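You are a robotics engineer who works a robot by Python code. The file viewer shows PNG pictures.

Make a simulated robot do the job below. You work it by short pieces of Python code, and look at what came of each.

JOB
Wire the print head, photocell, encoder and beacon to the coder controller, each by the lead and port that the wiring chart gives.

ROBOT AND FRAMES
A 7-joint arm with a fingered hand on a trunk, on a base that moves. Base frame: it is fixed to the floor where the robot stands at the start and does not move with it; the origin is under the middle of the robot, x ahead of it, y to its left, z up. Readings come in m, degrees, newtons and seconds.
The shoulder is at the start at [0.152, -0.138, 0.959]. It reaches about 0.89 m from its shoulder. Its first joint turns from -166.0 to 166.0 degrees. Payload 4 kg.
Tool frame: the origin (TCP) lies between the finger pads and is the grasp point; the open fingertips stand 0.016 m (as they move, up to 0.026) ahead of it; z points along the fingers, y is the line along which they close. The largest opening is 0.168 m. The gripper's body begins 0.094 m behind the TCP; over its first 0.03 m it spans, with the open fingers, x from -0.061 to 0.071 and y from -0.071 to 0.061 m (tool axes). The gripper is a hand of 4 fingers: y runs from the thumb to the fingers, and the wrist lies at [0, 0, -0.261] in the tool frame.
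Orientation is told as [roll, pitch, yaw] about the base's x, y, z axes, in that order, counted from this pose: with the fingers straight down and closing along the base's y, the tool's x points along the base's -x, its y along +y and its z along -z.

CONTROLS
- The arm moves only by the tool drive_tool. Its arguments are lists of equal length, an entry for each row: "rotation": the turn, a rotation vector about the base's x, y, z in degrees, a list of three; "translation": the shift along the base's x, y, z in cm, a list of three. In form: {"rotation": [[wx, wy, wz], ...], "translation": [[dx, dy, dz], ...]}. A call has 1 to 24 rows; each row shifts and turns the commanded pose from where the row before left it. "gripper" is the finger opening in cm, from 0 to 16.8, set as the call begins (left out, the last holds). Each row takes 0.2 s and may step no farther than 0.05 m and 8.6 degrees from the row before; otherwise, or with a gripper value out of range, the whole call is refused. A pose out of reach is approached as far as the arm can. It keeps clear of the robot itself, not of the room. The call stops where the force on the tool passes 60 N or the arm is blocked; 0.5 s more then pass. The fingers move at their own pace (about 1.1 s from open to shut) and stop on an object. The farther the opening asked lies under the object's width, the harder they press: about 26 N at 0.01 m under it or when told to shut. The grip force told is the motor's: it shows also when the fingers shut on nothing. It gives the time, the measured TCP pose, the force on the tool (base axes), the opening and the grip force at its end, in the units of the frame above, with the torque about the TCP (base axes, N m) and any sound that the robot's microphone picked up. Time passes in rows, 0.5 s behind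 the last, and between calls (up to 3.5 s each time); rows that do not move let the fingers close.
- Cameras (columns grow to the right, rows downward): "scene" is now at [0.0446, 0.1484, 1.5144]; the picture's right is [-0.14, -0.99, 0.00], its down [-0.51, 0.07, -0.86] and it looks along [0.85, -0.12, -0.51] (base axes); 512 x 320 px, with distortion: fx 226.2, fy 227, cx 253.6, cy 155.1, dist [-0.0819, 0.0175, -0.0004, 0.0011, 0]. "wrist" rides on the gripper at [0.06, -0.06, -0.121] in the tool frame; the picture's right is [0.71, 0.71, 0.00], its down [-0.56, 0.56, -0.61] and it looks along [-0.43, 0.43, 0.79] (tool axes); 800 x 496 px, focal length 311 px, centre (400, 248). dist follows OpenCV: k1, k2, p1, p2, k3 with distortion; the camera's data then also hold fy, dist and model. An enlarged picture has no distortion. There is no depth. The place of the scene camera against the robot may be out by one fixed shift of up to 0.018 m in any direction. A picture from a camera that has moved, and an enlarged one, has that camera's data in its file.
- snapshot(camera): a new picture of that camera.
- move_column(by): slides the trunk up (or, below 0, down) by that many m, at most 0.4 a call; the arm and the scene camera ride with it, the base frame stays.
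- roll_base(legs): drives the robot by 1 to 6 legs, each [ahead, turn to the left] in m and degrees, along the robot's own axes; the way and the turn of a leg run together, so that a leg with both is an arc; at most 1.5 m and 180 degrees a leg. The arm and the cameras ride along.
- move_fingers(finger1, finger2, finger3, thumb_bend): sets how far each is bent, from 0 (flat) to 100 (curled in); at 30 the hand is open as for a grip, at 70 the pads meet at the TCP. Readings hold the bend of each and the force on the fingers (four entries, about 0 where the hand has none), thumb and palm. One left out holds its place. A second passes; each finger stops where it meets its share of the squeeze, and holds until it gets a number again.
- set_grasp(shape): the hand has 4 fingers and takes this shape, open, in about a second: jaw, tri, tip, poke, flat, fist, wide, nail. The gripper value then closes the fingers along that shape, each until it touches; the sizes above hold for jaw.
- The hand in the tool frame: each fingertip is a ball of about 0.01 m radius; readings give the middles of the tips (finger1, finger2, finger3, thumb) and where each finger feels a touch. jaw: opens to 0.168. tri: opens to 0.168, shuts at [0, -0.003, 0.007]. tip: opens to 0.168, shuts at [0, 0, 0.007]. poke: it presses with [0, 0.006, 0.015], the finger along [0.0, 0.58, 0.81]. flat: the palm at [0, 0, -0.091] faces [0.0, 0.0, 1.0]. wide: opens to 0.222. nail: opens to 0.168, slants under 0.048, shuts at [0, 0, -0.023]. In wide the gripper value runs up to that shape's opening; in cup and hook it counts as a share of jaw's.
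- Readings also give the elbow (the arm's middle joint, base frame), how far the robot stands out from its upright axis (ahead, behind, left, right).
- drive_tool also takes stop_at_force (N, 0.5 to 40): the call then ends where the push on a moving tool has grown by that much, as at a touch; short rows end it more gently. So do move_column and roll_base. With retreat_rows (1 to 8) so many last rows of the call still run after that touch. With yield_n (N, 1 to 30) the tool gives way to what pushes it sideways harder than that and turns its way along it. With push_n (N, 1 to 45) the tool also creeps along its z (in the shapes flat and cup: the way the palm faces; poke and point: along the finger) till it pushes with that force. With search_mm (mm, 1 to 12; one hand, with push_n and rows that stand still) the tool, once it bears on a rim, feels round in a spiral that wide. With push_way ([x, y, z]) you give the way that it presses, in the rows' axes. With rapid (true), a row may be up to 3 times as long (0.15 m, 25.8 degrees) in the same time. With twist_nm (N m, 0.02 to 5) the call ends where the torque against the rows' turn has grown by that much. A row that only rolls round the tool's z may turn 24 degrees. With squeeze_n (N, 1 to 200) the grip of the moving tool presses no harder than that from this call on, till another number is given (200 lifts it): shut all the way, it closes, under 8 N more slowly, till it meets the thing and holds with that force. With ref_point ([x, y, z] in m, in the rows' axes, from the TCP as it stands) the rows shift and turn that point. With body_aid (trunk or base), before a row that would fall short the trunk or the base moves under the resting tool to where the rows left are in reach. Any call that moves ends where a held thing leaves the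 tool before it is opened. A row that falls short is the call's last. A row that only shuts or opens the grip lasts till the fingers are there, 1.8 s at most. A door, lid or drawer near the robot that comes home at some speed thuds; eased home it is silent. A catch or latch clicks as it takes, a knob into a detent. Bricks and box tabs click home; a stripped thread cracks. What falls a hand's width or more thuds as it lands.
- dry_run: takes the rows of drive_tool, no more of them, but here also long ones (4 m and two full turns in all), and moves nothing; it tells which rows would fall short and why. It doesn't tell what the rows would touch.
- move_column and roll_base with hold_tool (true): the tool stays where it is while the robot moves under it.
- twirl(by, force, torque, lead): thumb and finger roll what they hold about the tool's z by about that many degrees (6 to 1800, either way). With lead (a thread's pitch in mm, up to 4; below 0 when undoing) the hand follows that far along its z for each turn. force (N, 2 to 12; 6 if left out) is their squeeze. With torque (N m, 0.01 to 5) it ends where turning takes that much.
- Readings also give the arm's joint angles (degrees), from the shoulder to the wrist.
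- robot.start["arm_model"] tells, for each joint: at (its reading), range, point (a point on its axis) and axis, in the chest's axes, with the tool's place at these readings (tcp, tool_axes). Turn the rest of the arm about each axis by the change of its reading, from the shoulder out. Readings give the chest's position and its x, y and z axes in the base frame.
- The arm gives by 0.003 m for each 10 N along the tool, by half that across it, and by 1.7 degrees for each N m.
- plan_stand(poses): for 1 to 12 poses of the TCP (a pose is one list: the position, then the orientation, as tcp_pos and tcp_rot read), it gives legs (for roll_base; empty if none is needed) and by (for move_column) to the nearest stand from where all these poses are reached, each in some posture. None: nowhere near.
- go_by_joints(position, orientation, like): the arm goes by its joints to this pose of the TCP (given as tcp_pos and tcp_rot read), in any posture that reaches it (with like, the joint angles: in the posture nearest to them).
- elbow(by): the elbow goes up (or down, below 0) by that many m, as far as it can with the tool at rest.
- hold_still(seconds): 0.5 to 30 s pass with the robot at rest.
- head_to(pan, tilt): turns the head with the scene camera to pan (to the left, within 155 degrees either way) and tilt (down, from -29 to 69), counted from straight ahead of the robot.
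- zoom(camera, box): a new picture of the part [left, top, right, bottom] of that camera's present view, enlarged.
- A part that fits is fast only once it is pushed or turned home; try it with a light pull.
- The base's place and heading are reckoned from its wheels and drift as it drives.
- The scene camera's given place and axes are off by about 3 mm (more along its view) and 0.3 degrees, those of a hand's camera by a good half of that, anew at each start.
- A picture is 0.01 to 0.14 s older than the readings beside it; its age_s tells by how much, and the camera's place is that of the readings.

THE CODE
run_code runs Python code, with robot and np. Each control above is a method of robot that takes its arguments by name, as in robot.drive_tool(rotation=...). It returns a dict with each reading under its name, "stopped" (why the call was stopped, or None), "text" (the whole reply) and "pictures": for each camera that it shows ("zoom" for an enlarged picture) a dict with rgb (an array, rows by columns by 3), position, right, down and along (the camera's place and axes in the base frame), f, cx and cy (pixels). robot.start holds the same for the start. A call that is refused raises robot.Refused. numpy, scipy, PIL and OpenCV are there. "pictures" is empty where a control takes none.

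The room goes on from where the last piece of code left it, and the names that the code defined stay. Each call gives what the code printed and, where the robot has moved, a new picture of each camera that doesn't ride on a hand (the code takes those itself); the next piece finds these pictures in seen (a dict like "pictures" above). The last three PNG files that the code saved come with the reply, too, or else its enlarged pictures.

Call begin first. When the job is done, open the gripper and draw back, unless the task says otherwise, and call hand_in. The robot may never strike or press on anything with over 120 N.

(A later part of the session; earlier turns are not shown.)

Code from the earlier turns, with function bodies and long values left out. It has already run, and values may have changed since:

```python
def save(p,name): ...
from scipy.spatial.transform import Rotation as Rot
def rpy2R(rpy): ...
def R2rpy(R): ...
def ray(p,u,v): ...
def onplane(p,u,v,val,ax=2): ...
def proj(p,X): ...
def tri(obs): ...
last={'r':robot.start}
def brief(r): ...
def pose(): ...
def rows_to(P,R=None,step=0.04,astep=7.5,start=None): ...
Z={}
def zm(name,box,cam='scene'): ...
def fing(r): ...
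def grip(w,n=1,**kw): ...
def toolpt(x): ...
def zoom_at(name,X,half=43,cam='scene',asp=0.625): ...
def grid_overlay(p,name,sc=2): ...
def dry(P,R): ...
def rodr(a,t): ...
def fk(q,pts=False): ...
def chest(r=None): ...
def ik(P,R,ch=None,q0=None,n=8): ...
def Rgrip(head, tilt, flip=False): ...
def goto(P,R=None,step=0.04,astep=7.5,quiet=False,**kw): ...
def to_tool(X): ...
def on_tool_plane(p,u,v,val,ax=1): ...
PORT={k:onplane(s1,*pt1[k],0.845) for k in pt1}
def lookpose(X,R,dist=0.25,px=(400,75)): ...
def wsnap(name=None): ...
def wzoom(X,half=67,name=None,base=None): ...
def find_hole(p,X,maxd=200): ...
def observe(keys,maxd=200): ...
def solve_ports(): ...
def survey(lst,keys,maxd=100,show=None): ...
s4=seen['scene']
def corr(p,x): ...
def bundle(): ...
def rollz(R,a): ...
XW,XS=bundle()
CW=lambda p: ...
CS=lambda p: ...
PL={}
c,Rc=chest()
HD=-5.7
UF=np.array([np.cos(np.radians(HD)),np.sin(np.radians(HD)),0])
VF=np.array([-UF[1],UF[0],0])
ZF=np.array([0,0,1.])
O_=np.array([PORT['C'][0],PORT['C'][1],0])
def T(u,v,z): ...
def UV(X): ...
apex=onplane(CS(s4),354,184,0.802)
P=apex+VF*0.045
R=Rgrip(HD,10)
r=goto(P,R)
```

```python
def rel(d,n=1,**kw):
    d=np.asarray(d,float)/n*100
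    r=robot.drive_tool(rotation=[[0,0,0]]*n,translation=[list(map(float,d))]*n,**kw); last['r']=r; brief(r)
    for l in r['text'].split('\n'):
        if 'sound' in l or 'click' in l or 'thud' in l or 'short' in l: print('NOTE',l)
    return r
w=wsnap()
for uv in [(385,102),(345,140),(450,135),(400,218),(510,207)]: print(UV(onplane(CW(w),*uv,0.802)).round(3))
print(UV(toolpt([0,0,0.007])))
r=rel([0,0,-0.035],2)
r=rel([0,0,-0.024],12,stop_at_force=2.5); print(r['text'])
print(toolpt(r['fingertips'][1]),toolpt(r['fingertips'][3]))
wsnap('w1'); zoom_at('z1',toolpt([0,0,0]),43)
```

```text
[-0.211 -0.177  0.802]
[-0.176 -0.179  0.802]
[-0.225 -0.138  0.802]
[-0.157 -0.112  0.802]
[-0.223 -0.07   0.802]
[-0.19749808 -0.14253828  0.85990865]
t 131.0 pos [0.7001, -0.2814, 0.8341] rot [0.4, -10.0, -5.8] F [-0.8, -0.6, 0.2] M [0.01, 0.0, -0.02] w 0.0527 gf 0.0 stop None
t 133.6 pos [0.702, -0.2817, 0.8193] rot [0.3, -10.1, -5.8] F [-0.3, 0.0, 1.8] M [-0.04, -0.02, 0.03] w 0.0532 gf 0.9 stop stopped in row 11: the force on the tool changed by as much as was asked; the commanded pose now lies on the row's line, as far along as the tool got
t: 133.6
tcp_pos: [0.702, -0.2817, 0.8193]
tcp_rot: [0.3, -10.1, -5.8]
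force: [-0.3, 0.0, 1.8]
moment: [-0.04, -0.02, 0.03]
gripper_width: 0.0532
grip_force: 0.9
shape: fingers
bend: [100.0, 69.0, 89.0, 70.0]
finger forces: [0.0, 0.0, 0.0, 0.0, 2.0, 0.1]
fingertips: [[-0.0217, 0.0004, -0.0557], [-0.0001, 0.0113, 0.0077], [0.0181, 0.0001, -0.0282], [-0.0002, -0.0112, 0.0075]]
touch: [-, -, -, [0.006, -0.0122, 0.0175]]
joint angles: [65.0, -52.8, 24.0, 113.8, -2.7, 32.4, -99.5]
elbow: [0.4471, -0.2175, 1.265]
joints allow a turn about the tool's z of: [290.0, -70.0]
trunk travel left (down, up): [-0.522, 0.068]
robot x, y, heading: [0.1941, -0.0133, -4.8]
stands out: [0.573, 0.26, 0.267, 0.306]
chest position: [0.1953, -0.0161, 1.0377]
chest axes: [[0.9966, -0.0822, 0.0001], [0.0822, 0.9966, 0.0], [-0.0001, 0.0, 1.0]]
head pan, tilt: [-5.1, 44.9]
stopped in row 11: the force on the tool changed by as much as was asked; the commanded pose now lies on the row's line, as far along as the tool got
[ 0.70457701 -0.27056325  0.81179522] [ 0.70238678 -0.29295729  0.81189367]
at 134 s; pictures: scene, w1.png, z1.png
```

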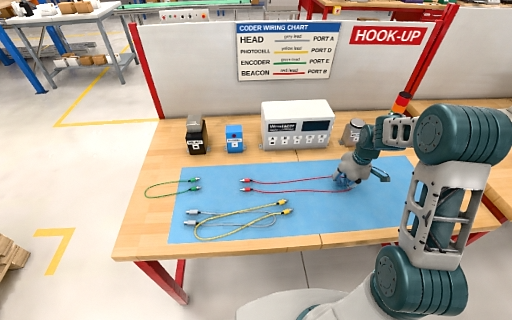

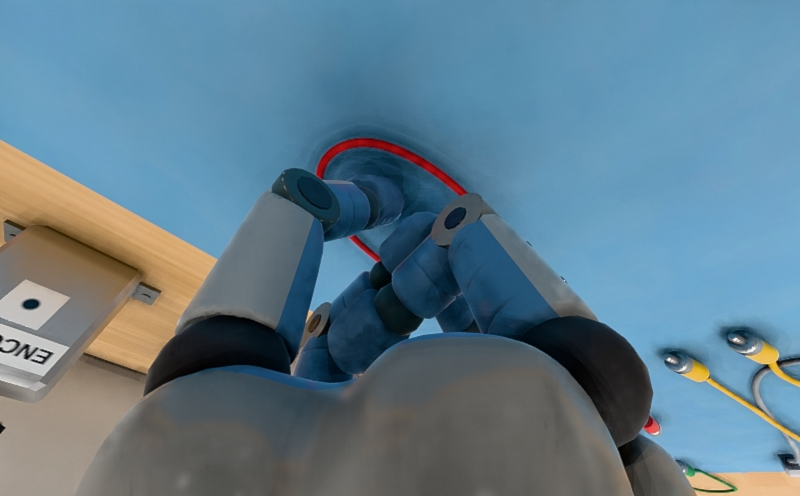

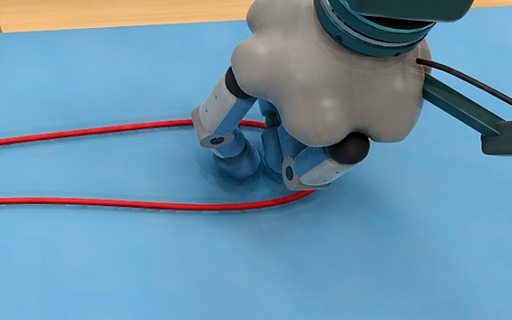

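```python
p0,R=pose()
print(dry(T(-0.34,-0.53,p0[2]),R))
def slide(u,v,push=1.5):
    p,R=pose(); d=T(u,v,p[2])-p; n=int(np.ceil(np.linalg.norm(d)/0.01))
    return rel(d,min(n,24),push_n=push,push_way=[0,0,-1])
r=slide(-0.25,-0.21); print(r['finger forces'])
wsnap('w1'); zoom_at('z1',T(-0.22,0,0.8),90)
```

```text
every row is in reach
t 135.9 pos [0.6459, -0.3439, 0.8194] rot [0.4, -10.1, -5.7] F [-0.9, -0.2, 1.5] M [-0.01, 0.01, 0.02] w 0.0528 gf 0.3 stop None
[0.0, 0.1, 0.1, 0.0, 1.0, 0.0]
at 137 s; pictures: scene, w1.png, z1.png
```

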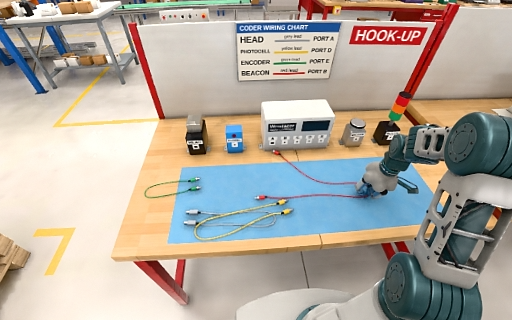

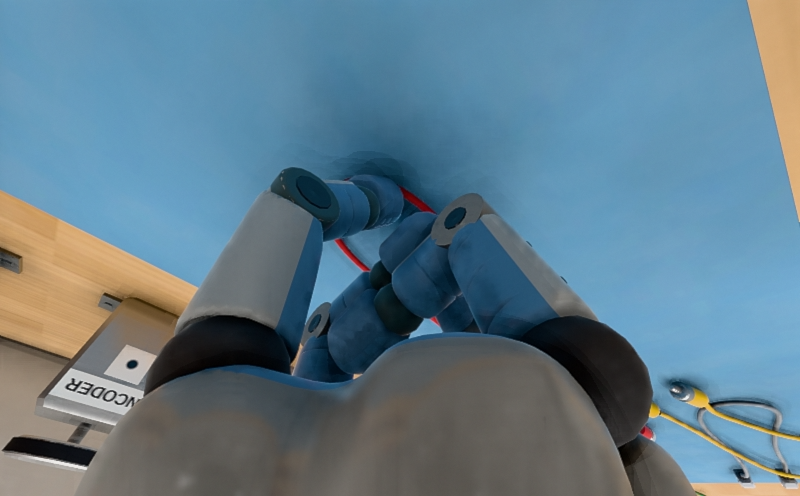

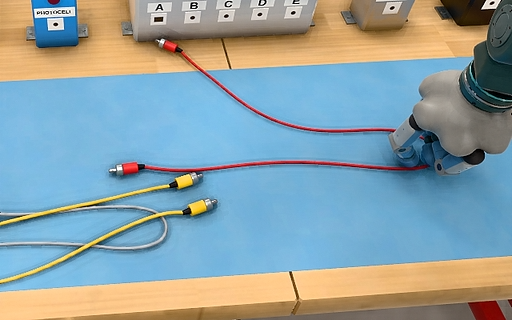

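```python
r=rel(VF*0.01,2); r=rel([0,0,0.09],5)
r=robot.hold_still(seconds=2); last['r']=r
zoom_at('z1',T(-0.2,-0.02,0.8),100)
zoom_at('z2',T(-0.05,0.1,0.8),43)
zoom_at('z3',T(-0.25,0.15,0.8),43)
```

```text
t 138.3 pos [0.6451, -0.3332, 0.8185] rot [0.4, -10.1, -5.7] F [-0.1, 0.7, 0.8] M [-0.02, 0.01, 0.02] w 0.0529 gf 0.5 stop None
t 140.2 pos [0.6458, -0.3326, 0.9082] rot [0.4, -9.7, -5.9] F [-0.1, -0.3, -1.2] M [-0.02, 0.01, 0.02] w 0.0528 gf 0.2 stop None
at 142 s; pictures: scene, z1.png, z2.png, z3.png
```

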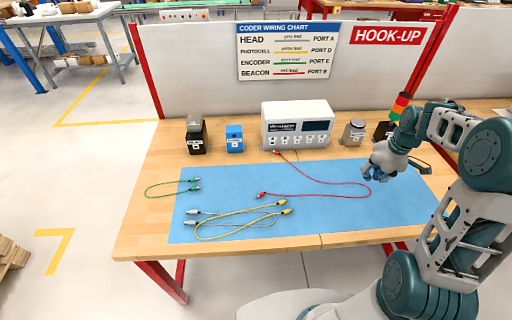

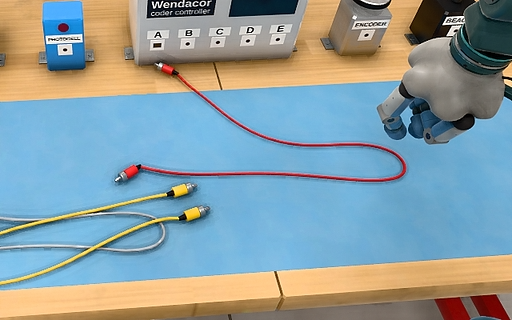

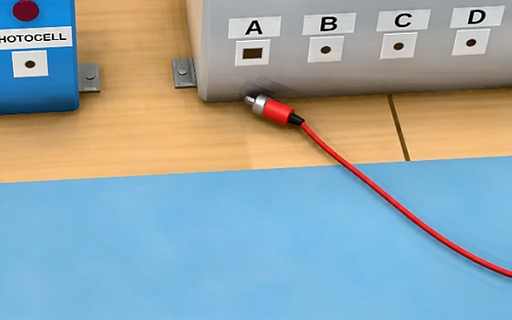

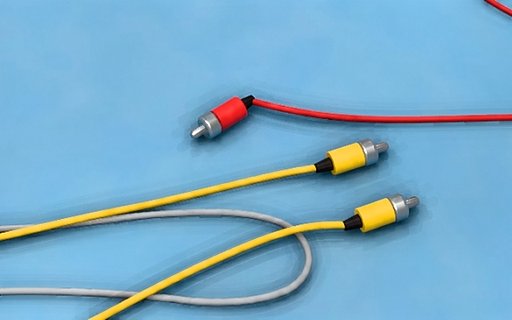

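```python
def plug_from(p,tip,boot,back=0.028,z=0.808,cam=None):
    cam=cam or (CS if p['rgb'].shape[1]==512 else CW)
    a=onplane(cam(p),*tip,z); b=onplane(cam(p),*boot,z); d=a-b; L=np.linalg.norm(d); d/=L
    G=(a+b)/2+d*(0.0235-back); h=np.degrees(np.arctan2(d[1],d[0]))
    print('len',round(L,4),'grip',G.round(4),'uv',UV(G).round(3),'head',round(h,1)); return G,h
def tcp_for(G,R,zc=None):
    G=np.array(G,float)
    if zc is not None: G[2]=zc
    return G-R@np.array([0,0,0.007])
def fingers(b,wait=1,**kw):
    r=robot.move_fingers(finger2=b,thumb_bend=b,**kw)
    if wait: r=robot.hold_still(seconds=wait)
    last['r']=r; fing(r); return r
TILT=42
G,h=plug_from(Z['z3'],(192,134),(253,100))
G1,h1=plug_from(Z['z2'],(246,98),(303,123))
R=Rgrip(h,TILT); P=tcp_for(G,R,0.87)
print(ik(P,R,n=6)[:2]); print(dry(P,R))
fingers(61)
```

```text
len 0.045 grip [0.7075 0.0306 0.808 ] uv [-0.225  0.169  0.808] head 113.8
len 0.0468 grip [ 0.9045 -0.0741  0.808 ] uv [-0.019  0.084  0.808] head 47.0
[(13.450225131414484, array([  50.,  -49.,   47.,   82.,  -71.,   52., -152.]))]
every row is in reach
fingers bend [100.0, 61.0, 89.0, 61.0] w 0.0574 tips [[-0.0217, 0.0004, -0.0557], [0.0002, 0.0289, 0.0066], [0.0181, 0.0001, -0.0282], [-0.0004, -0.028, 0.0068]] ff [0.1, 0.0, 0.0, 0.0, 0.1, 0.0]
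at 144 s; pictures: scene
```

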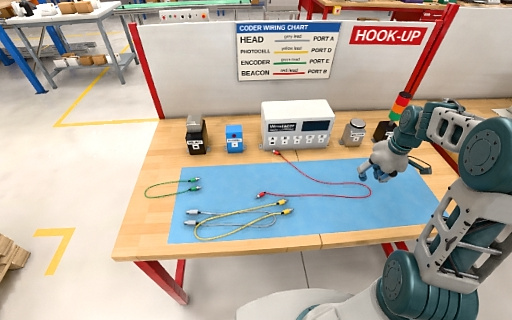

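```python
r=goto(pose()[0]+[0,0,0.04],quiet=True)
r=goto(tcp_for(G,R,0.95),R); r=goto(tcp_for(G,R,0.86),R); print(r['joint angles'])
w=wsnap('w1'); print(proj(CW(w),G)); zoom_at('z1',G+[0,0,0.03],50)
```

```text
t 149.0 pos [0.7081, 0.024, 0.9544] rot [-0.2, -42.0, 113.8] F [-0.2, -0.5, 0.3] M [0.02, 0.0, 0.05] w 0.0574 gf 0.0 stop None
t 150.2 pos [0.7096, 0.026, 0.864] rot [-0.1, -42.0, 113.8] F [-0.3, 0.4, -0.1] M [-0.01, 0.05, 0.0] w 0.0574 gf 0.0 stop None
[38.6, -34.0, 41.8, 94.1, -63.5, 51.1, -163.8]
[443.70237614 144.21477141]
at 150 s; pictures: scene, w1.png, z1.png
```

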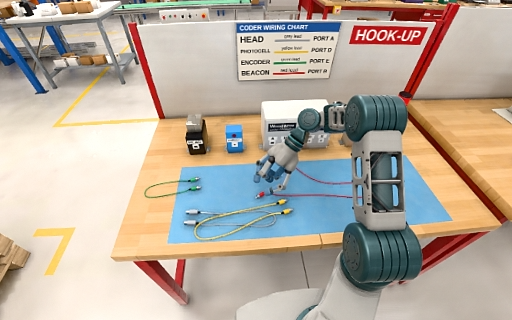

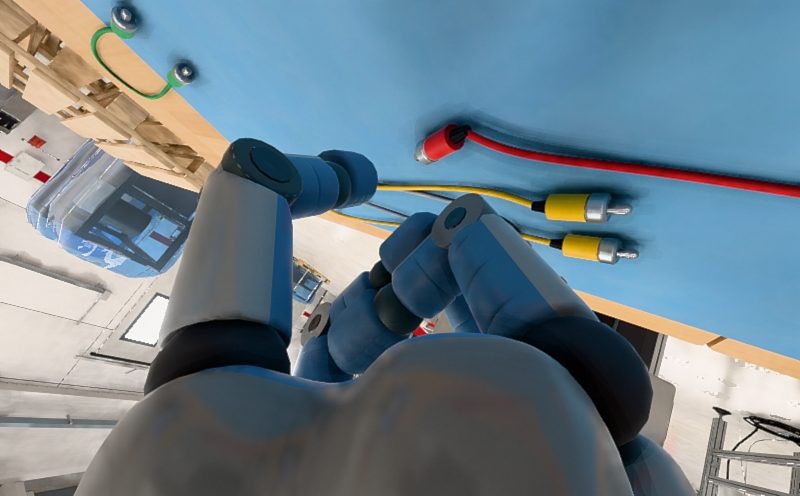

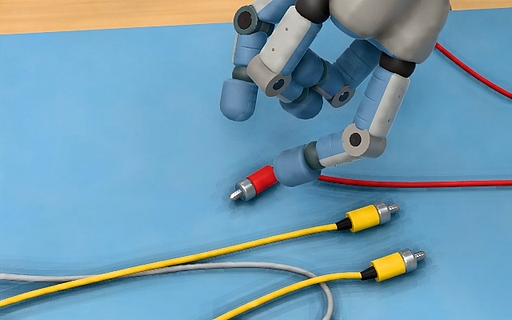

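```python
def settle(P,R,tol=0.0008,n=3):
    for i in range(n):
        p,Rn=pose()
        if np.linalg.norm(p-P)<tol and np.degrees(Rot.from_matrix(Rn@R.T).magnitude())<0.6: break
        goto(P,R,quiet=True)
    brief(last['r'])
r=goto(tcp_for(G,R,0.822),R,step=0.015)
r=rel([0,0,-0.013],8,stop_at_force=2); print(r['finger forces'],r.get('touch')); print(toolpt(r['fingertips'][1]),toolpt(r['fingertips'][3]),G)
w=wsnap('w1'); wzoom(G,120,'w2',w); zoom_at('z1',G+[0,0,0.02],43)
```

```text
t 151.4 pos [0.7076, 0.0283, 0.828] rot [0.0, -42.2, 113.8] F [0.3, 0.6, 0.3] M [0.01, -0.01, 0.03] w 0.0574 gf 0.1 stop None
t 153.8 pos [0.7105, 0.0306, 0.8178] rot [0.0, -42.1, 113.9] F [0.0, 0.3, 0.1] M [0.02, -0.02, 0.04] w 0.0573 gf 0.3 stop stopped in row 8: the force on the tool changed by as much as was asked; the commanded pose now lies on the row's line, as far along as the tool got
[0.1, 0.0, 0.0, 0.0, 0.9, 0.0] [None, None, None, [0.007, -0.0289, 0.018]]
[0.68269157 0.02177338 0.8138148 ] [0.73413187 0.0463833  0.81302273] [0.70752843 0.03057463 0.808     ]
at 154 s; pictures: scene, w1.png, w2.png, z1.png
```

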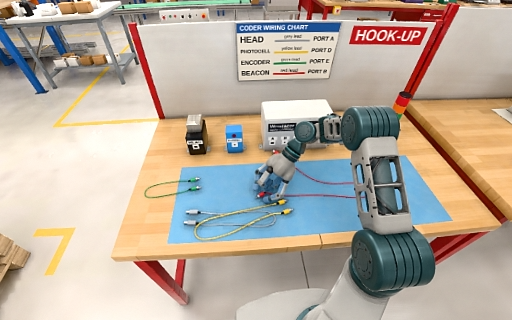

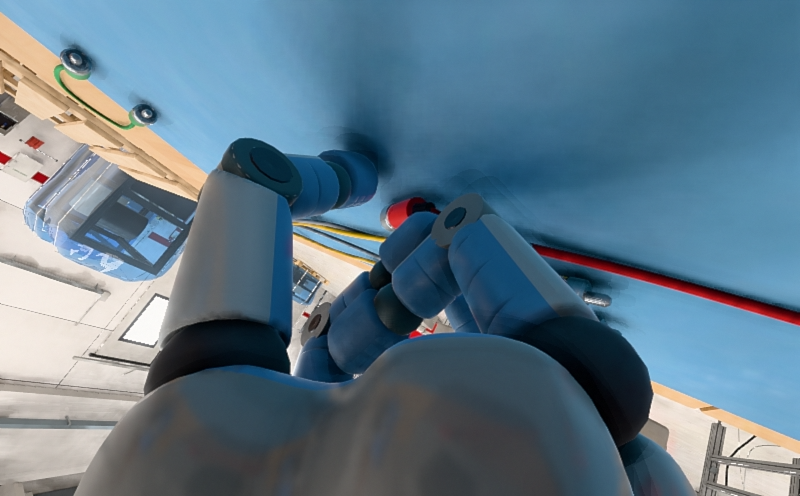

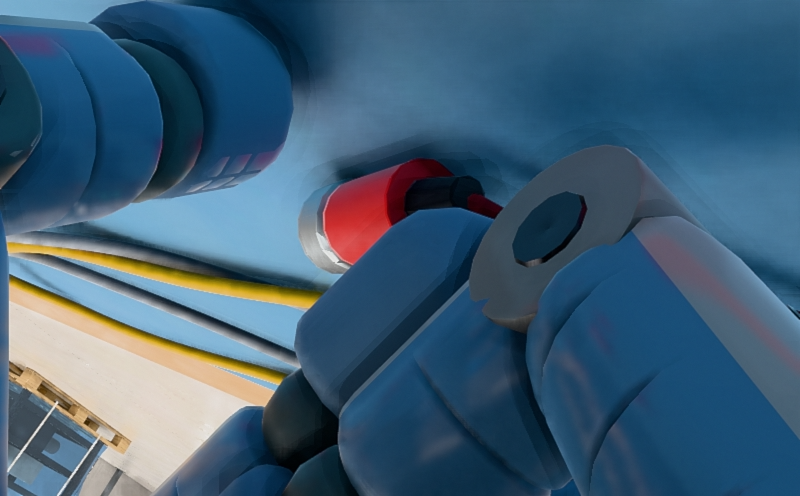

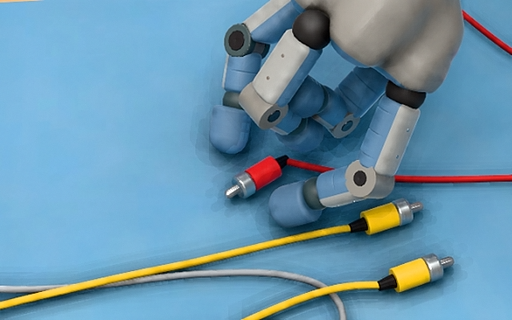

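```python
r=fingers(74,wait=0); print(r['text'])
r=robot.hold_still(seconds=1); last['r']=r; fing(r); print(r.get('touch'),r['grip_force'],r['force'])
w=wsnap(); wzoom(G,120,'w2',w); zoom_at('z1',G+[0,0,0.02],43)
r=rel([0,0,0.03],4); fing(r); print(r.get('touch'))
w=wsnap(); wzoom(toolpt([0,0,0.01]),120,'w3',w)
```

```text
fingers bend [100.0, 72.0, 89.0, 67.0] w 0.0571 tips [[-0.0217, 0.0004, -0.0557], [-0.0007, 0.005, 0.0031], [0.0181, 0.0001, -0.0282], [0.0003, -0.0208, 0.0097]] ff [0.0, 2.2, 0.0, 0.0, 6.6, 0.0]
t: 155.1
tcp_pos: [0.7102, 0.03, 0.8198]
tcp_rot: [-0.3, -42.3, 114.1]
force: [-0.4, 0.0, 4.6]
mean force: [0.9, 0.28, 3.0]
moment: [0.08, -0.07, -0.01]
gripper_width: 0.0571
grip_force: 4.4
shape: fingers
bend: [100.0, 72.0, 89.0, 67.0]
finger forces: [0.0, 2.2, 0.0, 0.0, 6.6, 0.0]
fingertips: [[-0.0217, 0.0004, -0.0557], [-0.0007, 0.005, 0.0031], [0.0181, 0.0001, -0.0282], [0.0003, -0.0208, 0.0097]]
touch: [-, [0.0021, -0.0016, 0.0065], -, [0.0036, -0.0191, 0.0167]]
joint angles: [46.2, -44.8, 50.6, 88.5, -59.5, 47.4, -166.6]
elbow: [0.5847, -0.1749, 1.1764]
trunk travel left (down, up): [-0.522, 0.068]
robot x, y, heading: [0.1941, -0.0133, -4.8]
stands out: [0.654, 0.26, 0.267, 0.267]
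chest position: [0.1946, -0.0167, 1.0395]
chest axes: [[0.9966, -0.0822, 0.0002], [0.0822, 0.9966, 0.0001], [-0.0002, -0.0001, 1.0]]
head pan, tilt: [-5.1, 44.9]
fingers bend [100.0, 75.0, 89.0, 67.0] w 0.0577 tips [[-0.0217, 0.0004, -0.0557], [0.0007, 0.0009, -0.001], [0.0181, 0.0001, -0.0282], [0.0003, -0.0208, 0.0097]] ff [0.0, 3.4, 0.0, 0.0, 6.0, 0.1]
[None, [0.0042, -0.0006, 0.0078], None, [0.0041, -0.0183, 0.0151]] 4.9 [-1.4, -1.5, 5.2]
t 157.5 pos [0.7092, 0.0308, 0.8359] rot [0.0, -42.2, 113.9] F [0.3, 0.2, -0.2] M [0.0, -0.02, -0.02] w 0.0563 gf 0.1 stop stopped in row 4: the held thing left the tool; the commanded pose is now the measured one
fingers bend [100.0, 74.0, 89.0, 67.0] w 0.0563 tips [[-0.0217, 0.0004, -0.0557], [-0.0003, 0.0006, 0.0013], [0.0181, 0.0001, -0.0282], [0.0003, -0.0197, 0.0093]] ff [0.0, 0.0, 0.0, 0.0, 0.1, 0.0]
None
at 158 s; pictures: scene, w2.png, z1.png, w3.png
```

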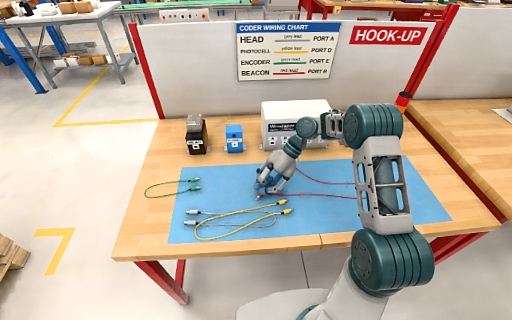

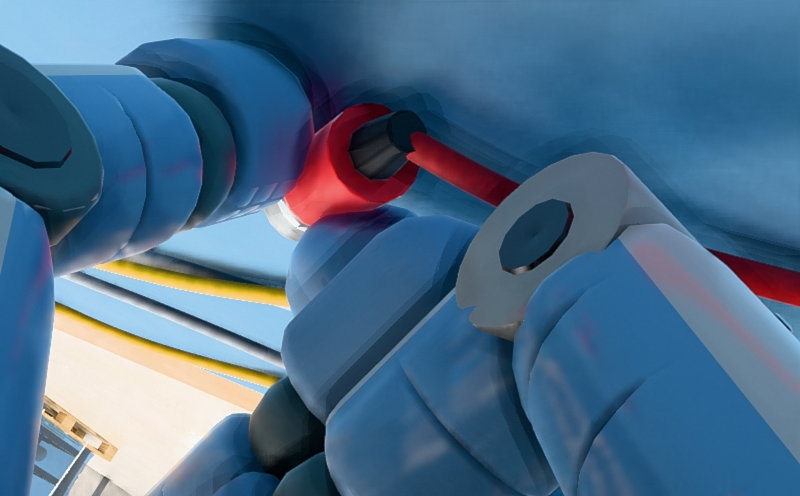

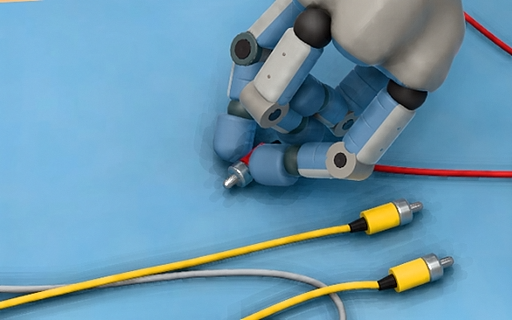

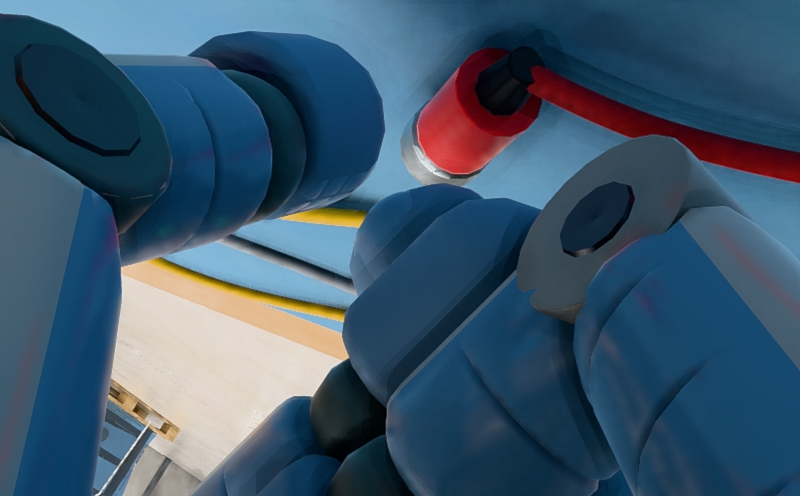

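```python
r=rel([0,0,0.02],2)
fingers(60); fingers(62,0); fingers(64)
w=wsnap('w1'); wzoom(G,80,'w2',w); zoom_at('z1',G,43)
```

```text
t 158.4 pos [0.7091, 0.0299, 0.8549] rot [-0.1, -42.2, 113.8] F [0.3, 0.2, 0.1] M [-0.03, -0.05, 0.0] w 0.0563 gf 0.0 stop None
fingers bend [100.0, 60.0, 89.0, 60.0] w 0.0584 tips [[-0.0217, 0.0004, -0.0557], [-0.0002, 0.0302, 0.0064], [0.0181, 0.0001, -0.0282], [0.0002, -0.0307, 0.0061]] ff [0.1, 0.1, 0.0, 0.0, 0.0, 0.0]
fingers bend [100.0, 62.0, 89.0, 61.0] w 0.0567 tips [[-0.0217, 0.0004, -0.0557], [-0.0005, 0.0259, 0.0064], [0.0181, 0.0001, -0.0282], [0.0003, -0.0273, 0.006]] ff [0.1, 0.0, 0.1, 0.0, 0.0, 0.1]
fingers bend [100.0, 64.0, 89.0, 64.0] w 0.0552 tips [[-0.0217, 0.0004, -0.0557], [-0.0004, 0.0221, 0.0071], [0.0181, 0.0001, -0.0282], [0.0001, -0.0221, 0.006]] ff [0.1, 0.1, 0.0, 0.0, 0.0, 0.0]
at 163 s; pictures: scene, w1.png, w2.png, z1.png
```

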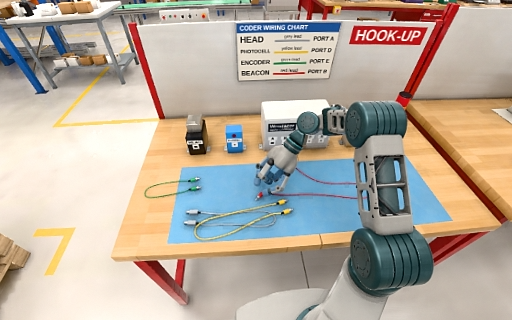

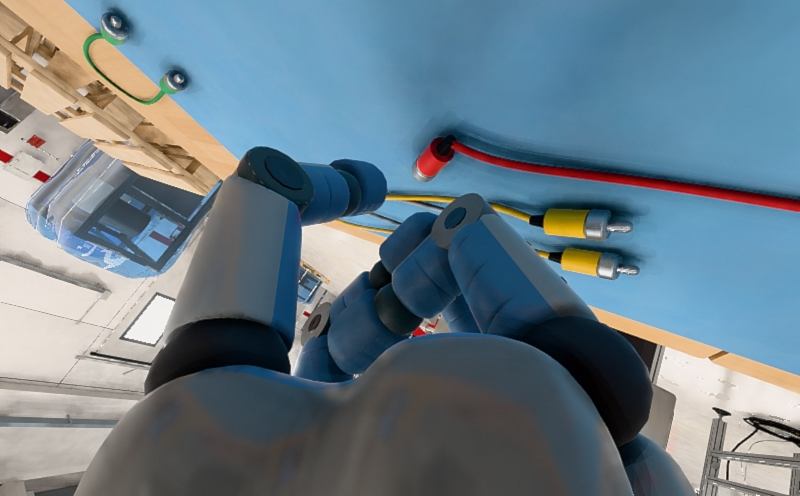

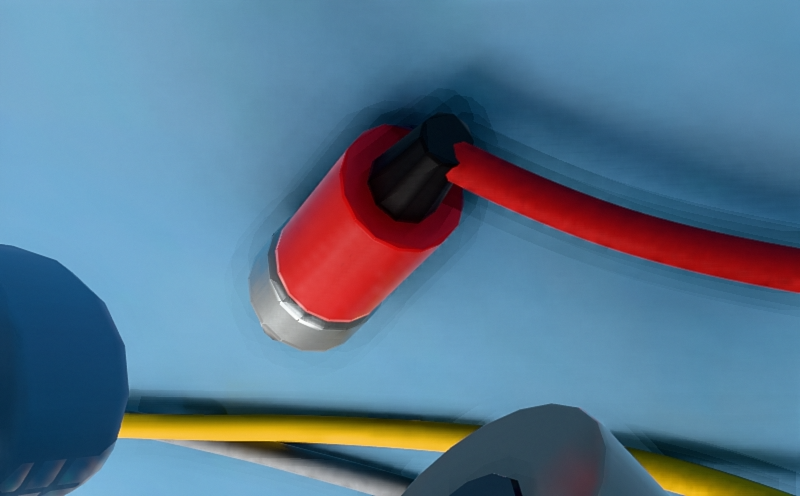

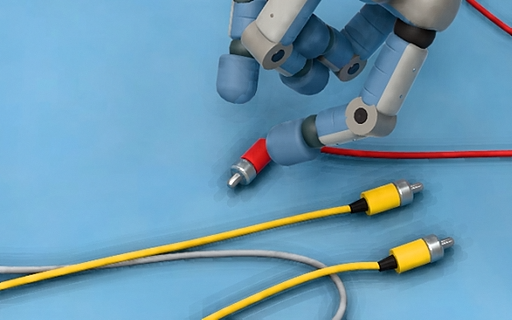

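```python
a=onplane(CS(Z['z1']),230,186,0.808); b=onplane(CW(Z['w2']),446,138,0.808); c_=onplane(CW(Z['w2']),402,187,0.808)
print(a,b,c_,np.linalg.norm(a-b),np.linalg.norm(c_-b)); d=(a-b)/np.linalg.norm(a-b); print(np.degrees(np.arctan2(d[1],d[0])))
G=c_+d*0.009; print(G)
R=Rgrip(116,TILT)
def touch_down(G,R,zhi=0.8215,lift=0.0007):
    goto(tcp_for(G,R,0.835),R,step=0.015,quiet=True)
    settle(tcp_for(G,R,zhi),R)
    p,_=pose(); P=tcp_for(G,R,0.809)
    r=rel(P-p,10,stop_at_force=2); print(r['finger forces'],r.get('touch'))
    t=(toolpt(r['fingertips'][1]),toolpt(r['fingertips'][3])); print('tips z',t[0][2].round(4),t[1][2].round(4),'mid err',((t[0]+t[1])/2-G).round(4))
    return r
r=touch_down(G,R)
w=wsnap(); wzoom(G,100,'w2',w); zoom_at('z1',G+[0,0,0.02],43)
```

```text
[0.68831194 0.0547331  0.808     ] [0.72015566 0.01933322 0.808     ] [0.71330823 0.02706005 0.808     ] 0.04761484954818743 0.01032429612084576
131.9727435446328
[0.70728924 0.03375122 0.808     ]
t 166.0 pos [0.7095, 0.0311, 0.8267] rot [0.1, -42.3, 115.8] F [-0.7, -0.1, -1.2] M [0.01, 0.02, 0.03] w 0.0552 gf 0.0 stop None
t 168.6 pos [0.7105, 0.028, 0.8185] rot [0.1, -42.3, 115.9] F [-0.2, -0.7, 2.1] M [0.03, -0.05, 0.02] w 0.0554 gf 1.0 stop stopped in row 10: the force on the tool changed by as much as was asked; the commanded pose now lies on the row's line, as far along as the tool got
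[0.0, 0.1, 0.0, 0.0, 1.5, 0.1] [None, None, None, [0.0061, -0.023, 0.018]]
tips z 0.8135 0.8129 mid err [ 0.0006 -0.0013  0.0052]
at 169 s; pictures: scene, w2.png, z1.png
```

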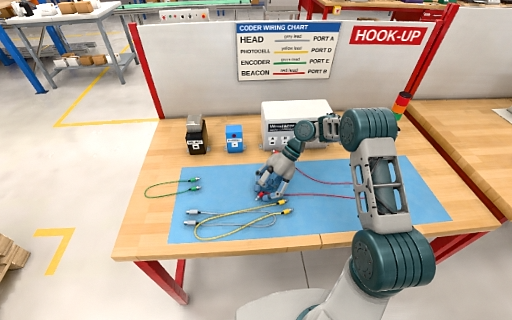

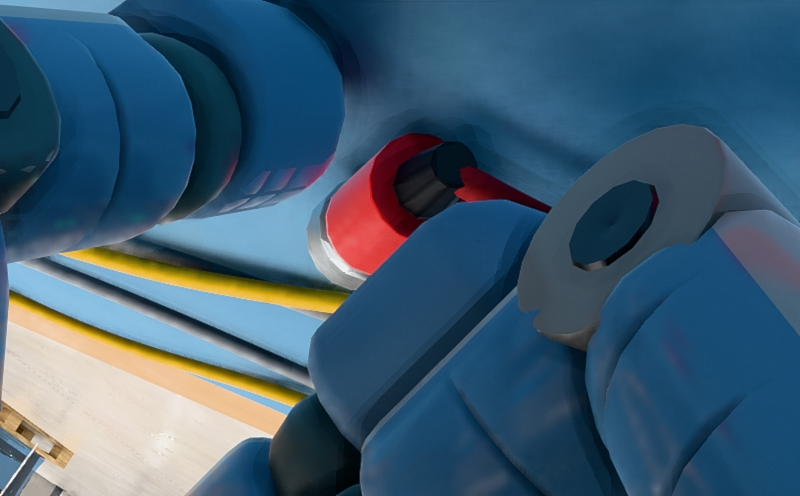

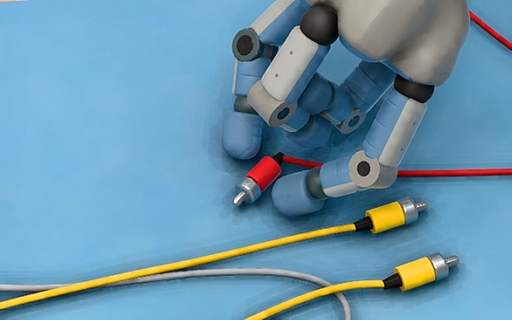

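```python
r=rel([0,0,0.001],1); print(r['finger forces'])
for b in (65,66,67,68,69):
    r=fingers(b,0); print('   ',r.get('touch'),r['grip_force'],r['force'],r['tcp_pos'])
w=wsnap(); wzoom(G,100,'w2',w); zoom_at('z1',G+[0,0,0.02],43)
```

```text
t 169.3 pos [0.7104, 0.0282, 0.8181] rot [0.1, -42.3, 115.9] F [1.1, -0.2, 0.1] M [-0.01, 0.01, 0.01] w 0.0551 gf 0.2 stop None
[0.0, 0.4, 0.0, 0.0, 0.0, 0.0]
fingers bend [100.0, 65.0, 89.0, 64.0] w 0.0541 tips [[-0.0217, 0.0004, -0.0557], [-0.0001, 0.0206, 0.0061], [0.0181, 0.0001, -0.0282], [0.0008, -0.0201, 0.0065]] ff [0.0, 0.3, 0.0, 0.1, 0.0, 0.0]
    None 0.2 [0.1, -1.1, 0.5] [0.7103, 0.0282, 0.8181]
fingers bend [100.0, 66.0, 89.0, 65.0] w 0.0537 tips [[-0.0217, 0.0004, -0.0557], [-0.0003, 0.0179, 0.006], [0.0181, 0.0001, -0.0282], [-0.0005, -0.0177, 0.0058]] ff [0.0, 0.0, 0.1, 0.1, 0.0, 0.0]
    None 0.4 [-0.4, 0.1, 0.6] [0.7103, 0.0282, 0.8181]
fingers bend [100.0, 67.0, 89.0, 67.0] w 0.053 tips [[-0.0217, 0.0004, -0.0557], [0.0, 0.0158, 0.0075], [0.0181, 0.0001, -0.0282], [0.0005, -0.0152, 0.007]] ff [0.1, 1.0, 0.0, 0.0, 0.2, 0.0]
    [None, [0.0053, 0.0145, 0.0153], None, None] 0.5 [0.7, 0.2, 0.8] [0.7104, 0.0282, 0.8183]
fingers bend [100.0, 67.0, 89.0, 67.0] w 0.0505 tips [[-0.0217, 0.0004, -0.0557], [0.0, 0.0168, 0.0061], [0.0181, 0.0001, -0.0282], [-0.0004, -0.0118, 0.0039]] ff [0.0, 1.7, 0.0, 0.1, 1.6, 0.0]
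    [None, [0.0018, 0.008, 0.0092], None, [0.0007, -0.0043, 0.0073]] 1.7 [-0.4, -0.1, 0.4] [0.7102, 0.0283, 0.8182]
fingers bend [100.0, 69.0, 89.0, 69.0] w 0.0545 tips [[-0.0217, 0.0004, -0.0557], [0.0002, 0.0116, 0.0067], [0.0181, 0.0001, -0.0282], [0.0004, -0.014, 0.0081]] ff [0.0, 3.7, 0.0, 0.1, 3.2, 0.1]
    [None, [0.0018, 0.0046, 0.0095], None, [0.0023, -0.0073, 0.0103]] 3.6 [-0.7, -0.8, 4.4] [0.709, 0.0291, 0.818]
at 176 s; pictures: scene, w2.png, z1.png
```

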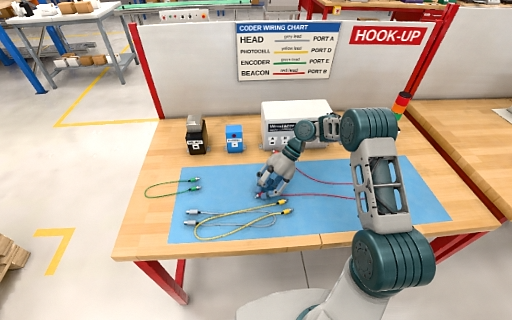

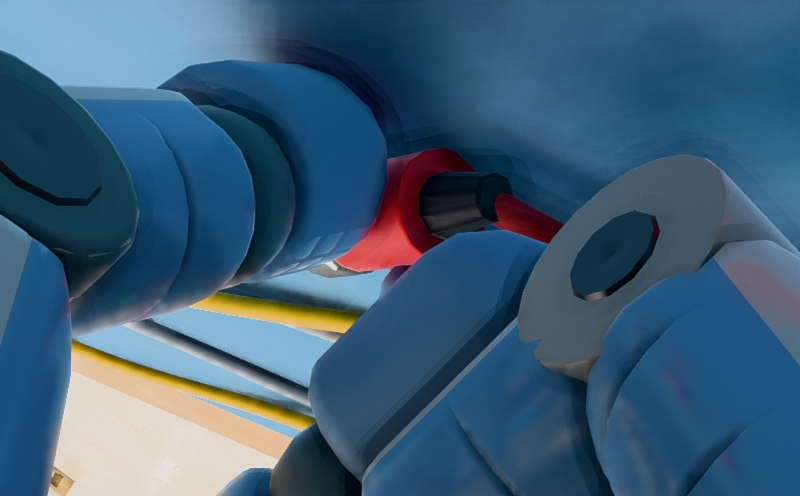

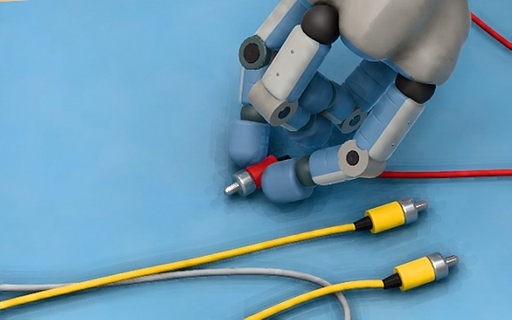

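```python
r=rel([0,0,0.015],6); fing(r); print(r.get('touch'))
w=wsnap(); wzoom(toolpt([0,0,0.012]),100,'w2',w); zoom_at('z1',G+[0,0,0.02],43)
```

```text
t 177.1 pos [0.7094, 0.0278, 0.8273] rot [0.2, -42.3, 115.9] F [0.1, 0.9, 0.0] M [0.02, 0.0, 0.0] w 0.0532 gf 0.1 stop stopped in row 6: the held thing left the tool; the commanded pose is now the measured one
fingers bend [100.0, 69.0, 89.0, 69.0] w 0.0532 tips [[-0.0217, 0.0004, -0.0557], [0.0002, 0.0116, 0.0067], [0.0181, 0.0001, -0.0282], [0.0006, -0.0122, 0.0075]] ff [0.0, 0.0, 0.0, 0.0, 0.0, 0.1]
None
at 177 s; pictures: scene, w2.png, z1.png
```

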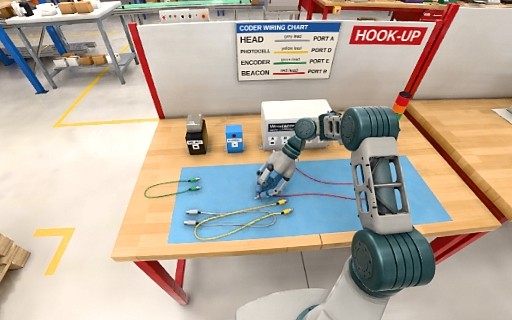

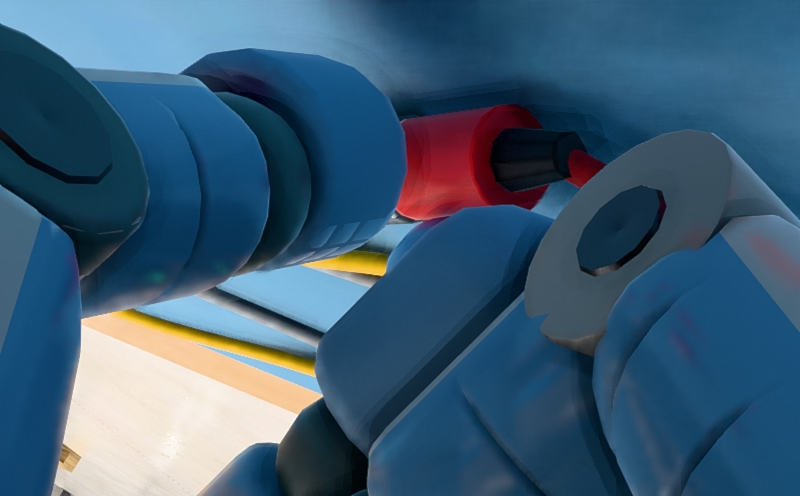

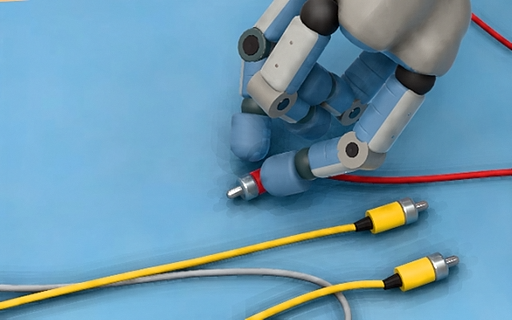

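```python
r=rel([0,0,0.10],4)
r=goto(pose()[0],Rgrip(100,0))
r=robot.set_grasp(shape='tip'); last['r']=r
r=grip(2.6,3); r=robot.hold_still(seconds=1); last['r']=r; fing(r); print(r['joint angles'])
w=wsnap('w1'); wzoom(G,80,'w2',w); zoom_at('z1',G,43)
```

```text
t 178.4 pos [0.7099, 0.0292, 0.9271] rot [0.0, -42.1, 115.9] F [-0.1, -0.2, -0.4] M [-0.03, -0.03, -0.01] w 0.0528 gf 0.1 stop None
t 180.0 pos [0.709, 0.0276, 0.9267] rot [0.4, -0.3, 100.1] F [-0.3, 0.0, -0.5] M [0.02, 0.05, 0.03] w 0.0528 gf 0.0 stop None
tip bend [4.0, 64.0, 5.0, 63.0] w 0.0262 tips [[0.1237, 0.0002, -0.0127], [-0.0004, 0.0222, 0.0063], [-0.1238, 0.0004, -0.0127], [-0.0007, -0.0218, 0.0059]] ff [0.1, 0.1, 0.1, 0.0, 0.0, 0.1]
[45.5, -76.9, 17.9, 97.2, -0.3, 64.7, -163.1]
at 186 s; pictures: scene, w1.png, w2.png, z1.png
```

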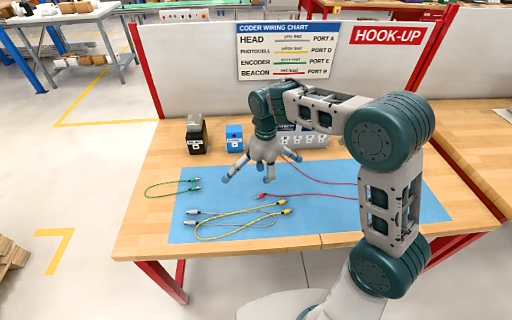

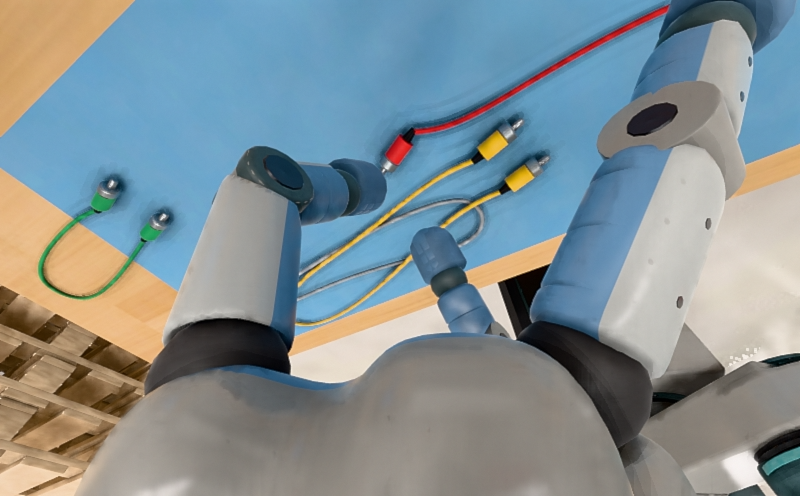

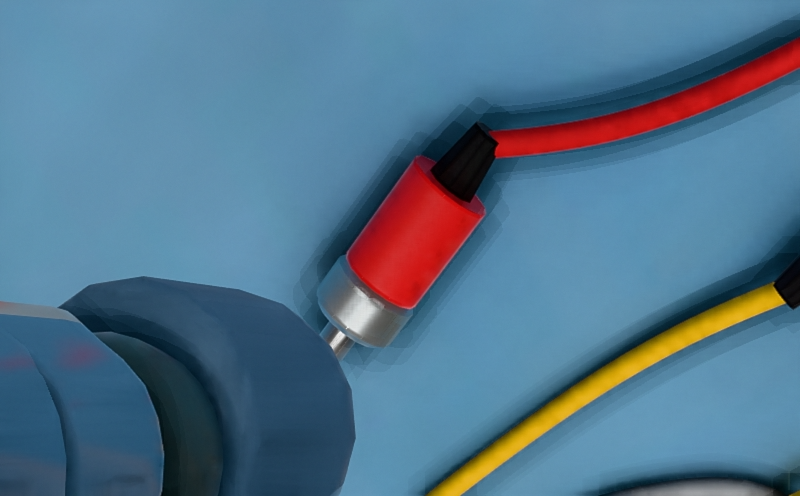

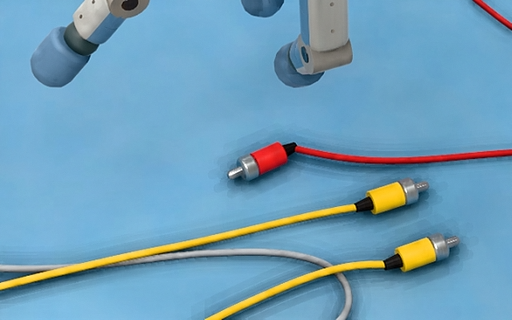

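```python
G,h=plug_from(Z['z1'],(229,176),(296,147),back=0.027)
q=CW(Z['w2']); dep=(G-q['position'])@q['along']; print('diam',88.6/q['f']*dep, proj(q,G))
R=Rgrip(h-2,0)
r=touch_down(G,R,zhi=0.82)
r=grip(0,4,squeeze_n=8,push_n=2); fing(r); print(r.get('touch'),r['grip_force'],r['force'],r['tcp_pos'])
w=wsnap(); wzoom(G,80,'w2',w); zoom_at('z1',G+[0,0,0.01],43)
r=rel([0,0,0.016],4); fing(r); print(r.get('touch'))
w=wsnap(); wzoom(toolpt([0,0,0.01]),80,'w3',w)
```

```text
len 0.0459 grip [0.703  0.0322 0.808 ] uv [-0.23   0.17   0.808] head 107.5
diam 0.014197396738899807 [420.98263733 243.14411562]
t 189.0 pos [0.7039, 0.0319, 0.8269] rot [0.2, 0.0, 105.2] F [0.7, 0.3, -1.0] M [-0.01, 0.04, -0.02] w 0.0262 gf 0.0 stop None
t 191.6 pos [0.7017, 0.0312, 0.8173] rot [0.3, 0.0, 105.2] F [0.3, 1.0, 0.8] M [-0.01, 0.0, 0.0] w 0.0261 gf 0.1 stop stopped in row 10: the force on the tool changed by as much as was asked; the commanded pose now lies on the row's line, as far along as the tool got
[0.0, 0.4, 0.0, 0.0, 0.1, 0.0] [None, [0.0002, 0.023, 0.018], None, None]
tips z 0.8111 0.8113 mid err [-0.0017 -0.0006  0.0032]
tip bend [16.0, 68.0, 16.0, 67.0] w 0.0097 tips [[0.1108, 0.0001, -0.0031], [0.0, 0.0127, 0.0056], [-0.1115, -0.0005, -0.003], [-0.0003, -0.014, 0.0062]] ff [0.1, 6.3, 0.1, 0.0, 6.3, 0.0]
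[None, [-0.0003, 0.0058, 0.0094], None, [-0.0007, -0.0064, 0.0088]] 7.7 [-0.8, -0.3, 0.4] [0.7016, 0.0313, 0.8172]
t 194.5 pos [0.7014, 0.0309, 0.834] rot [0.2, 0.0, 105.2] F [0.9, 0.0, -0.3] M [0.01, -0.03, 0.0] w 0.0097 gf 8.2 stop None
tip bend [27.0, 68.0, 27.0, 67.0] w 0.0097 tips [[0.098, -0.0003, 0.0055], [0.0, 0.0127, 0.0056], [-0.098, 0.0002, 0.0059], [-0.0003, -0.014, 0.0062]] ff [0.0, 6.2, 0.0, 0.0, 6.1, 0.1]
[None, [-0.0002, 0.0065, 0.0083], None, [-0.0002, -0.0068, 0.0093]]
at 195 s; pictures: scene, w2.png, z1.png, w3.png
```

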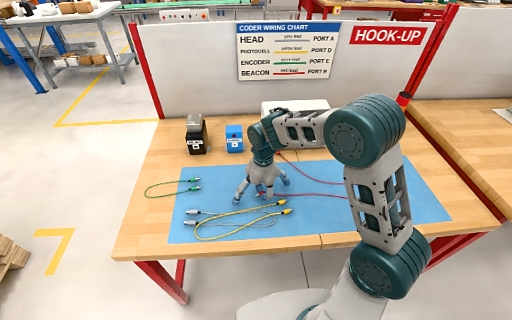

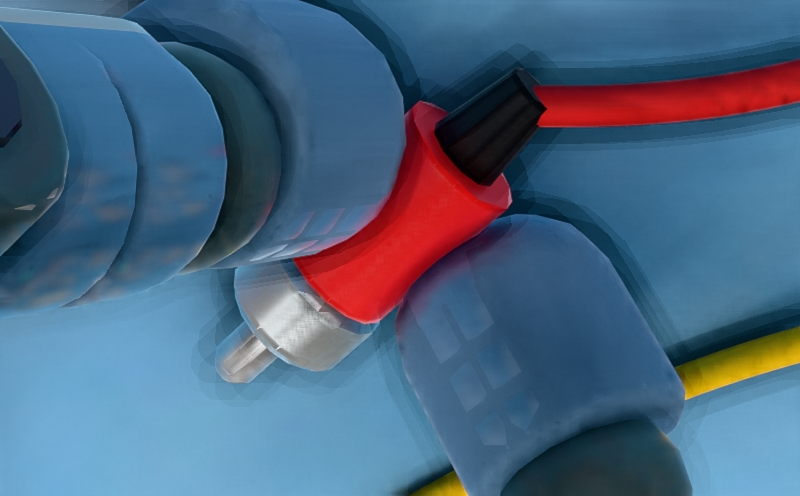

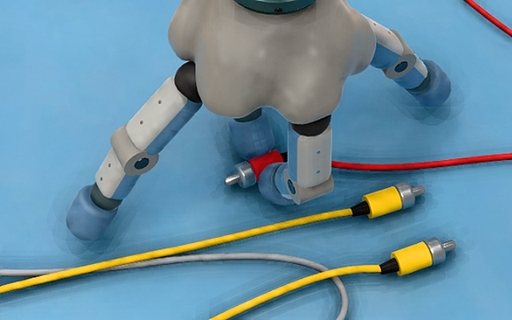

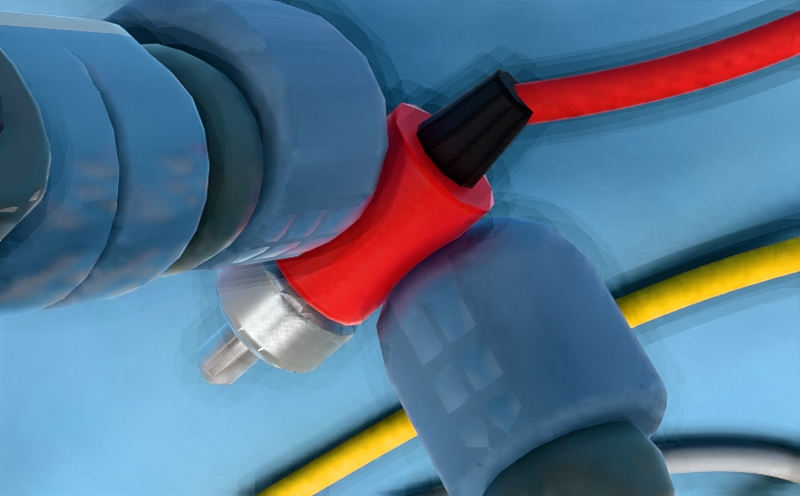

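```python
for i in range(3):
    r=robot.hold_still(seconds=2); last['r']=r; fing(r); print(r.get('touch'),r['grip_force'],r['stopped'])
w=wsnap('w1'); wzoom(toolpt([0,0,0.01]),80,'w3',w); zoom_at('z1',G+[0,0,0.02],43)
```

```text
tip bend [27.0, 68.0, 27.0, 67.0] w 0.0097 tips [[0.0967, 0.0001, 0.0052], [0.0, 0.0127, 0.0056], [-0.098, 0.0002, 0.0059], [-0.0003, -0.014, 0.0062]] ff [0.1, 6.2, 0.0, 0.0, 6.0, 0.0]
[None, [-0.0005, 0.0053, 0.0085], None, [-0.0002, -0.007, 0.0088]] 8.3 None
tip bend [27.0, 68.0, 27.0, 67.0] w 0.0097 tips [[0.0967, 0.0001, 0.0052], [0.0, 0.0127, 0.0056], [-0.098, 0.0002, 0.0059], [-0.0003, -0.014, 0.0062]] ff [0.0, 6.2, 0.0, 0.0, 6.1, 0.1]
[None, [-0.0004, 0.0056, 0.0093], None, [-0.0006, -0.0077, 0.0094]] 8.2 None
tip bend [27.0, 68.0, 27.0, 67.0] w 0.0097 tips [[0.0967, 0.0001, 0.0052], [0.0, 0.0127, 0.0056], [-0.098, 0.0002, 0.0059], [-0.0003, -0.014, 0.0062]] ff [0.0, 6.2, 0.0, 0.1, 6.1, 0.1]
[None, [0.0001, 0.0063, 0.0088], None, [0.0002, -0.0074, 0.0091]] 7.7 None
at 201 s; pictures: scene, w1.png, w3.png, z1.png
```

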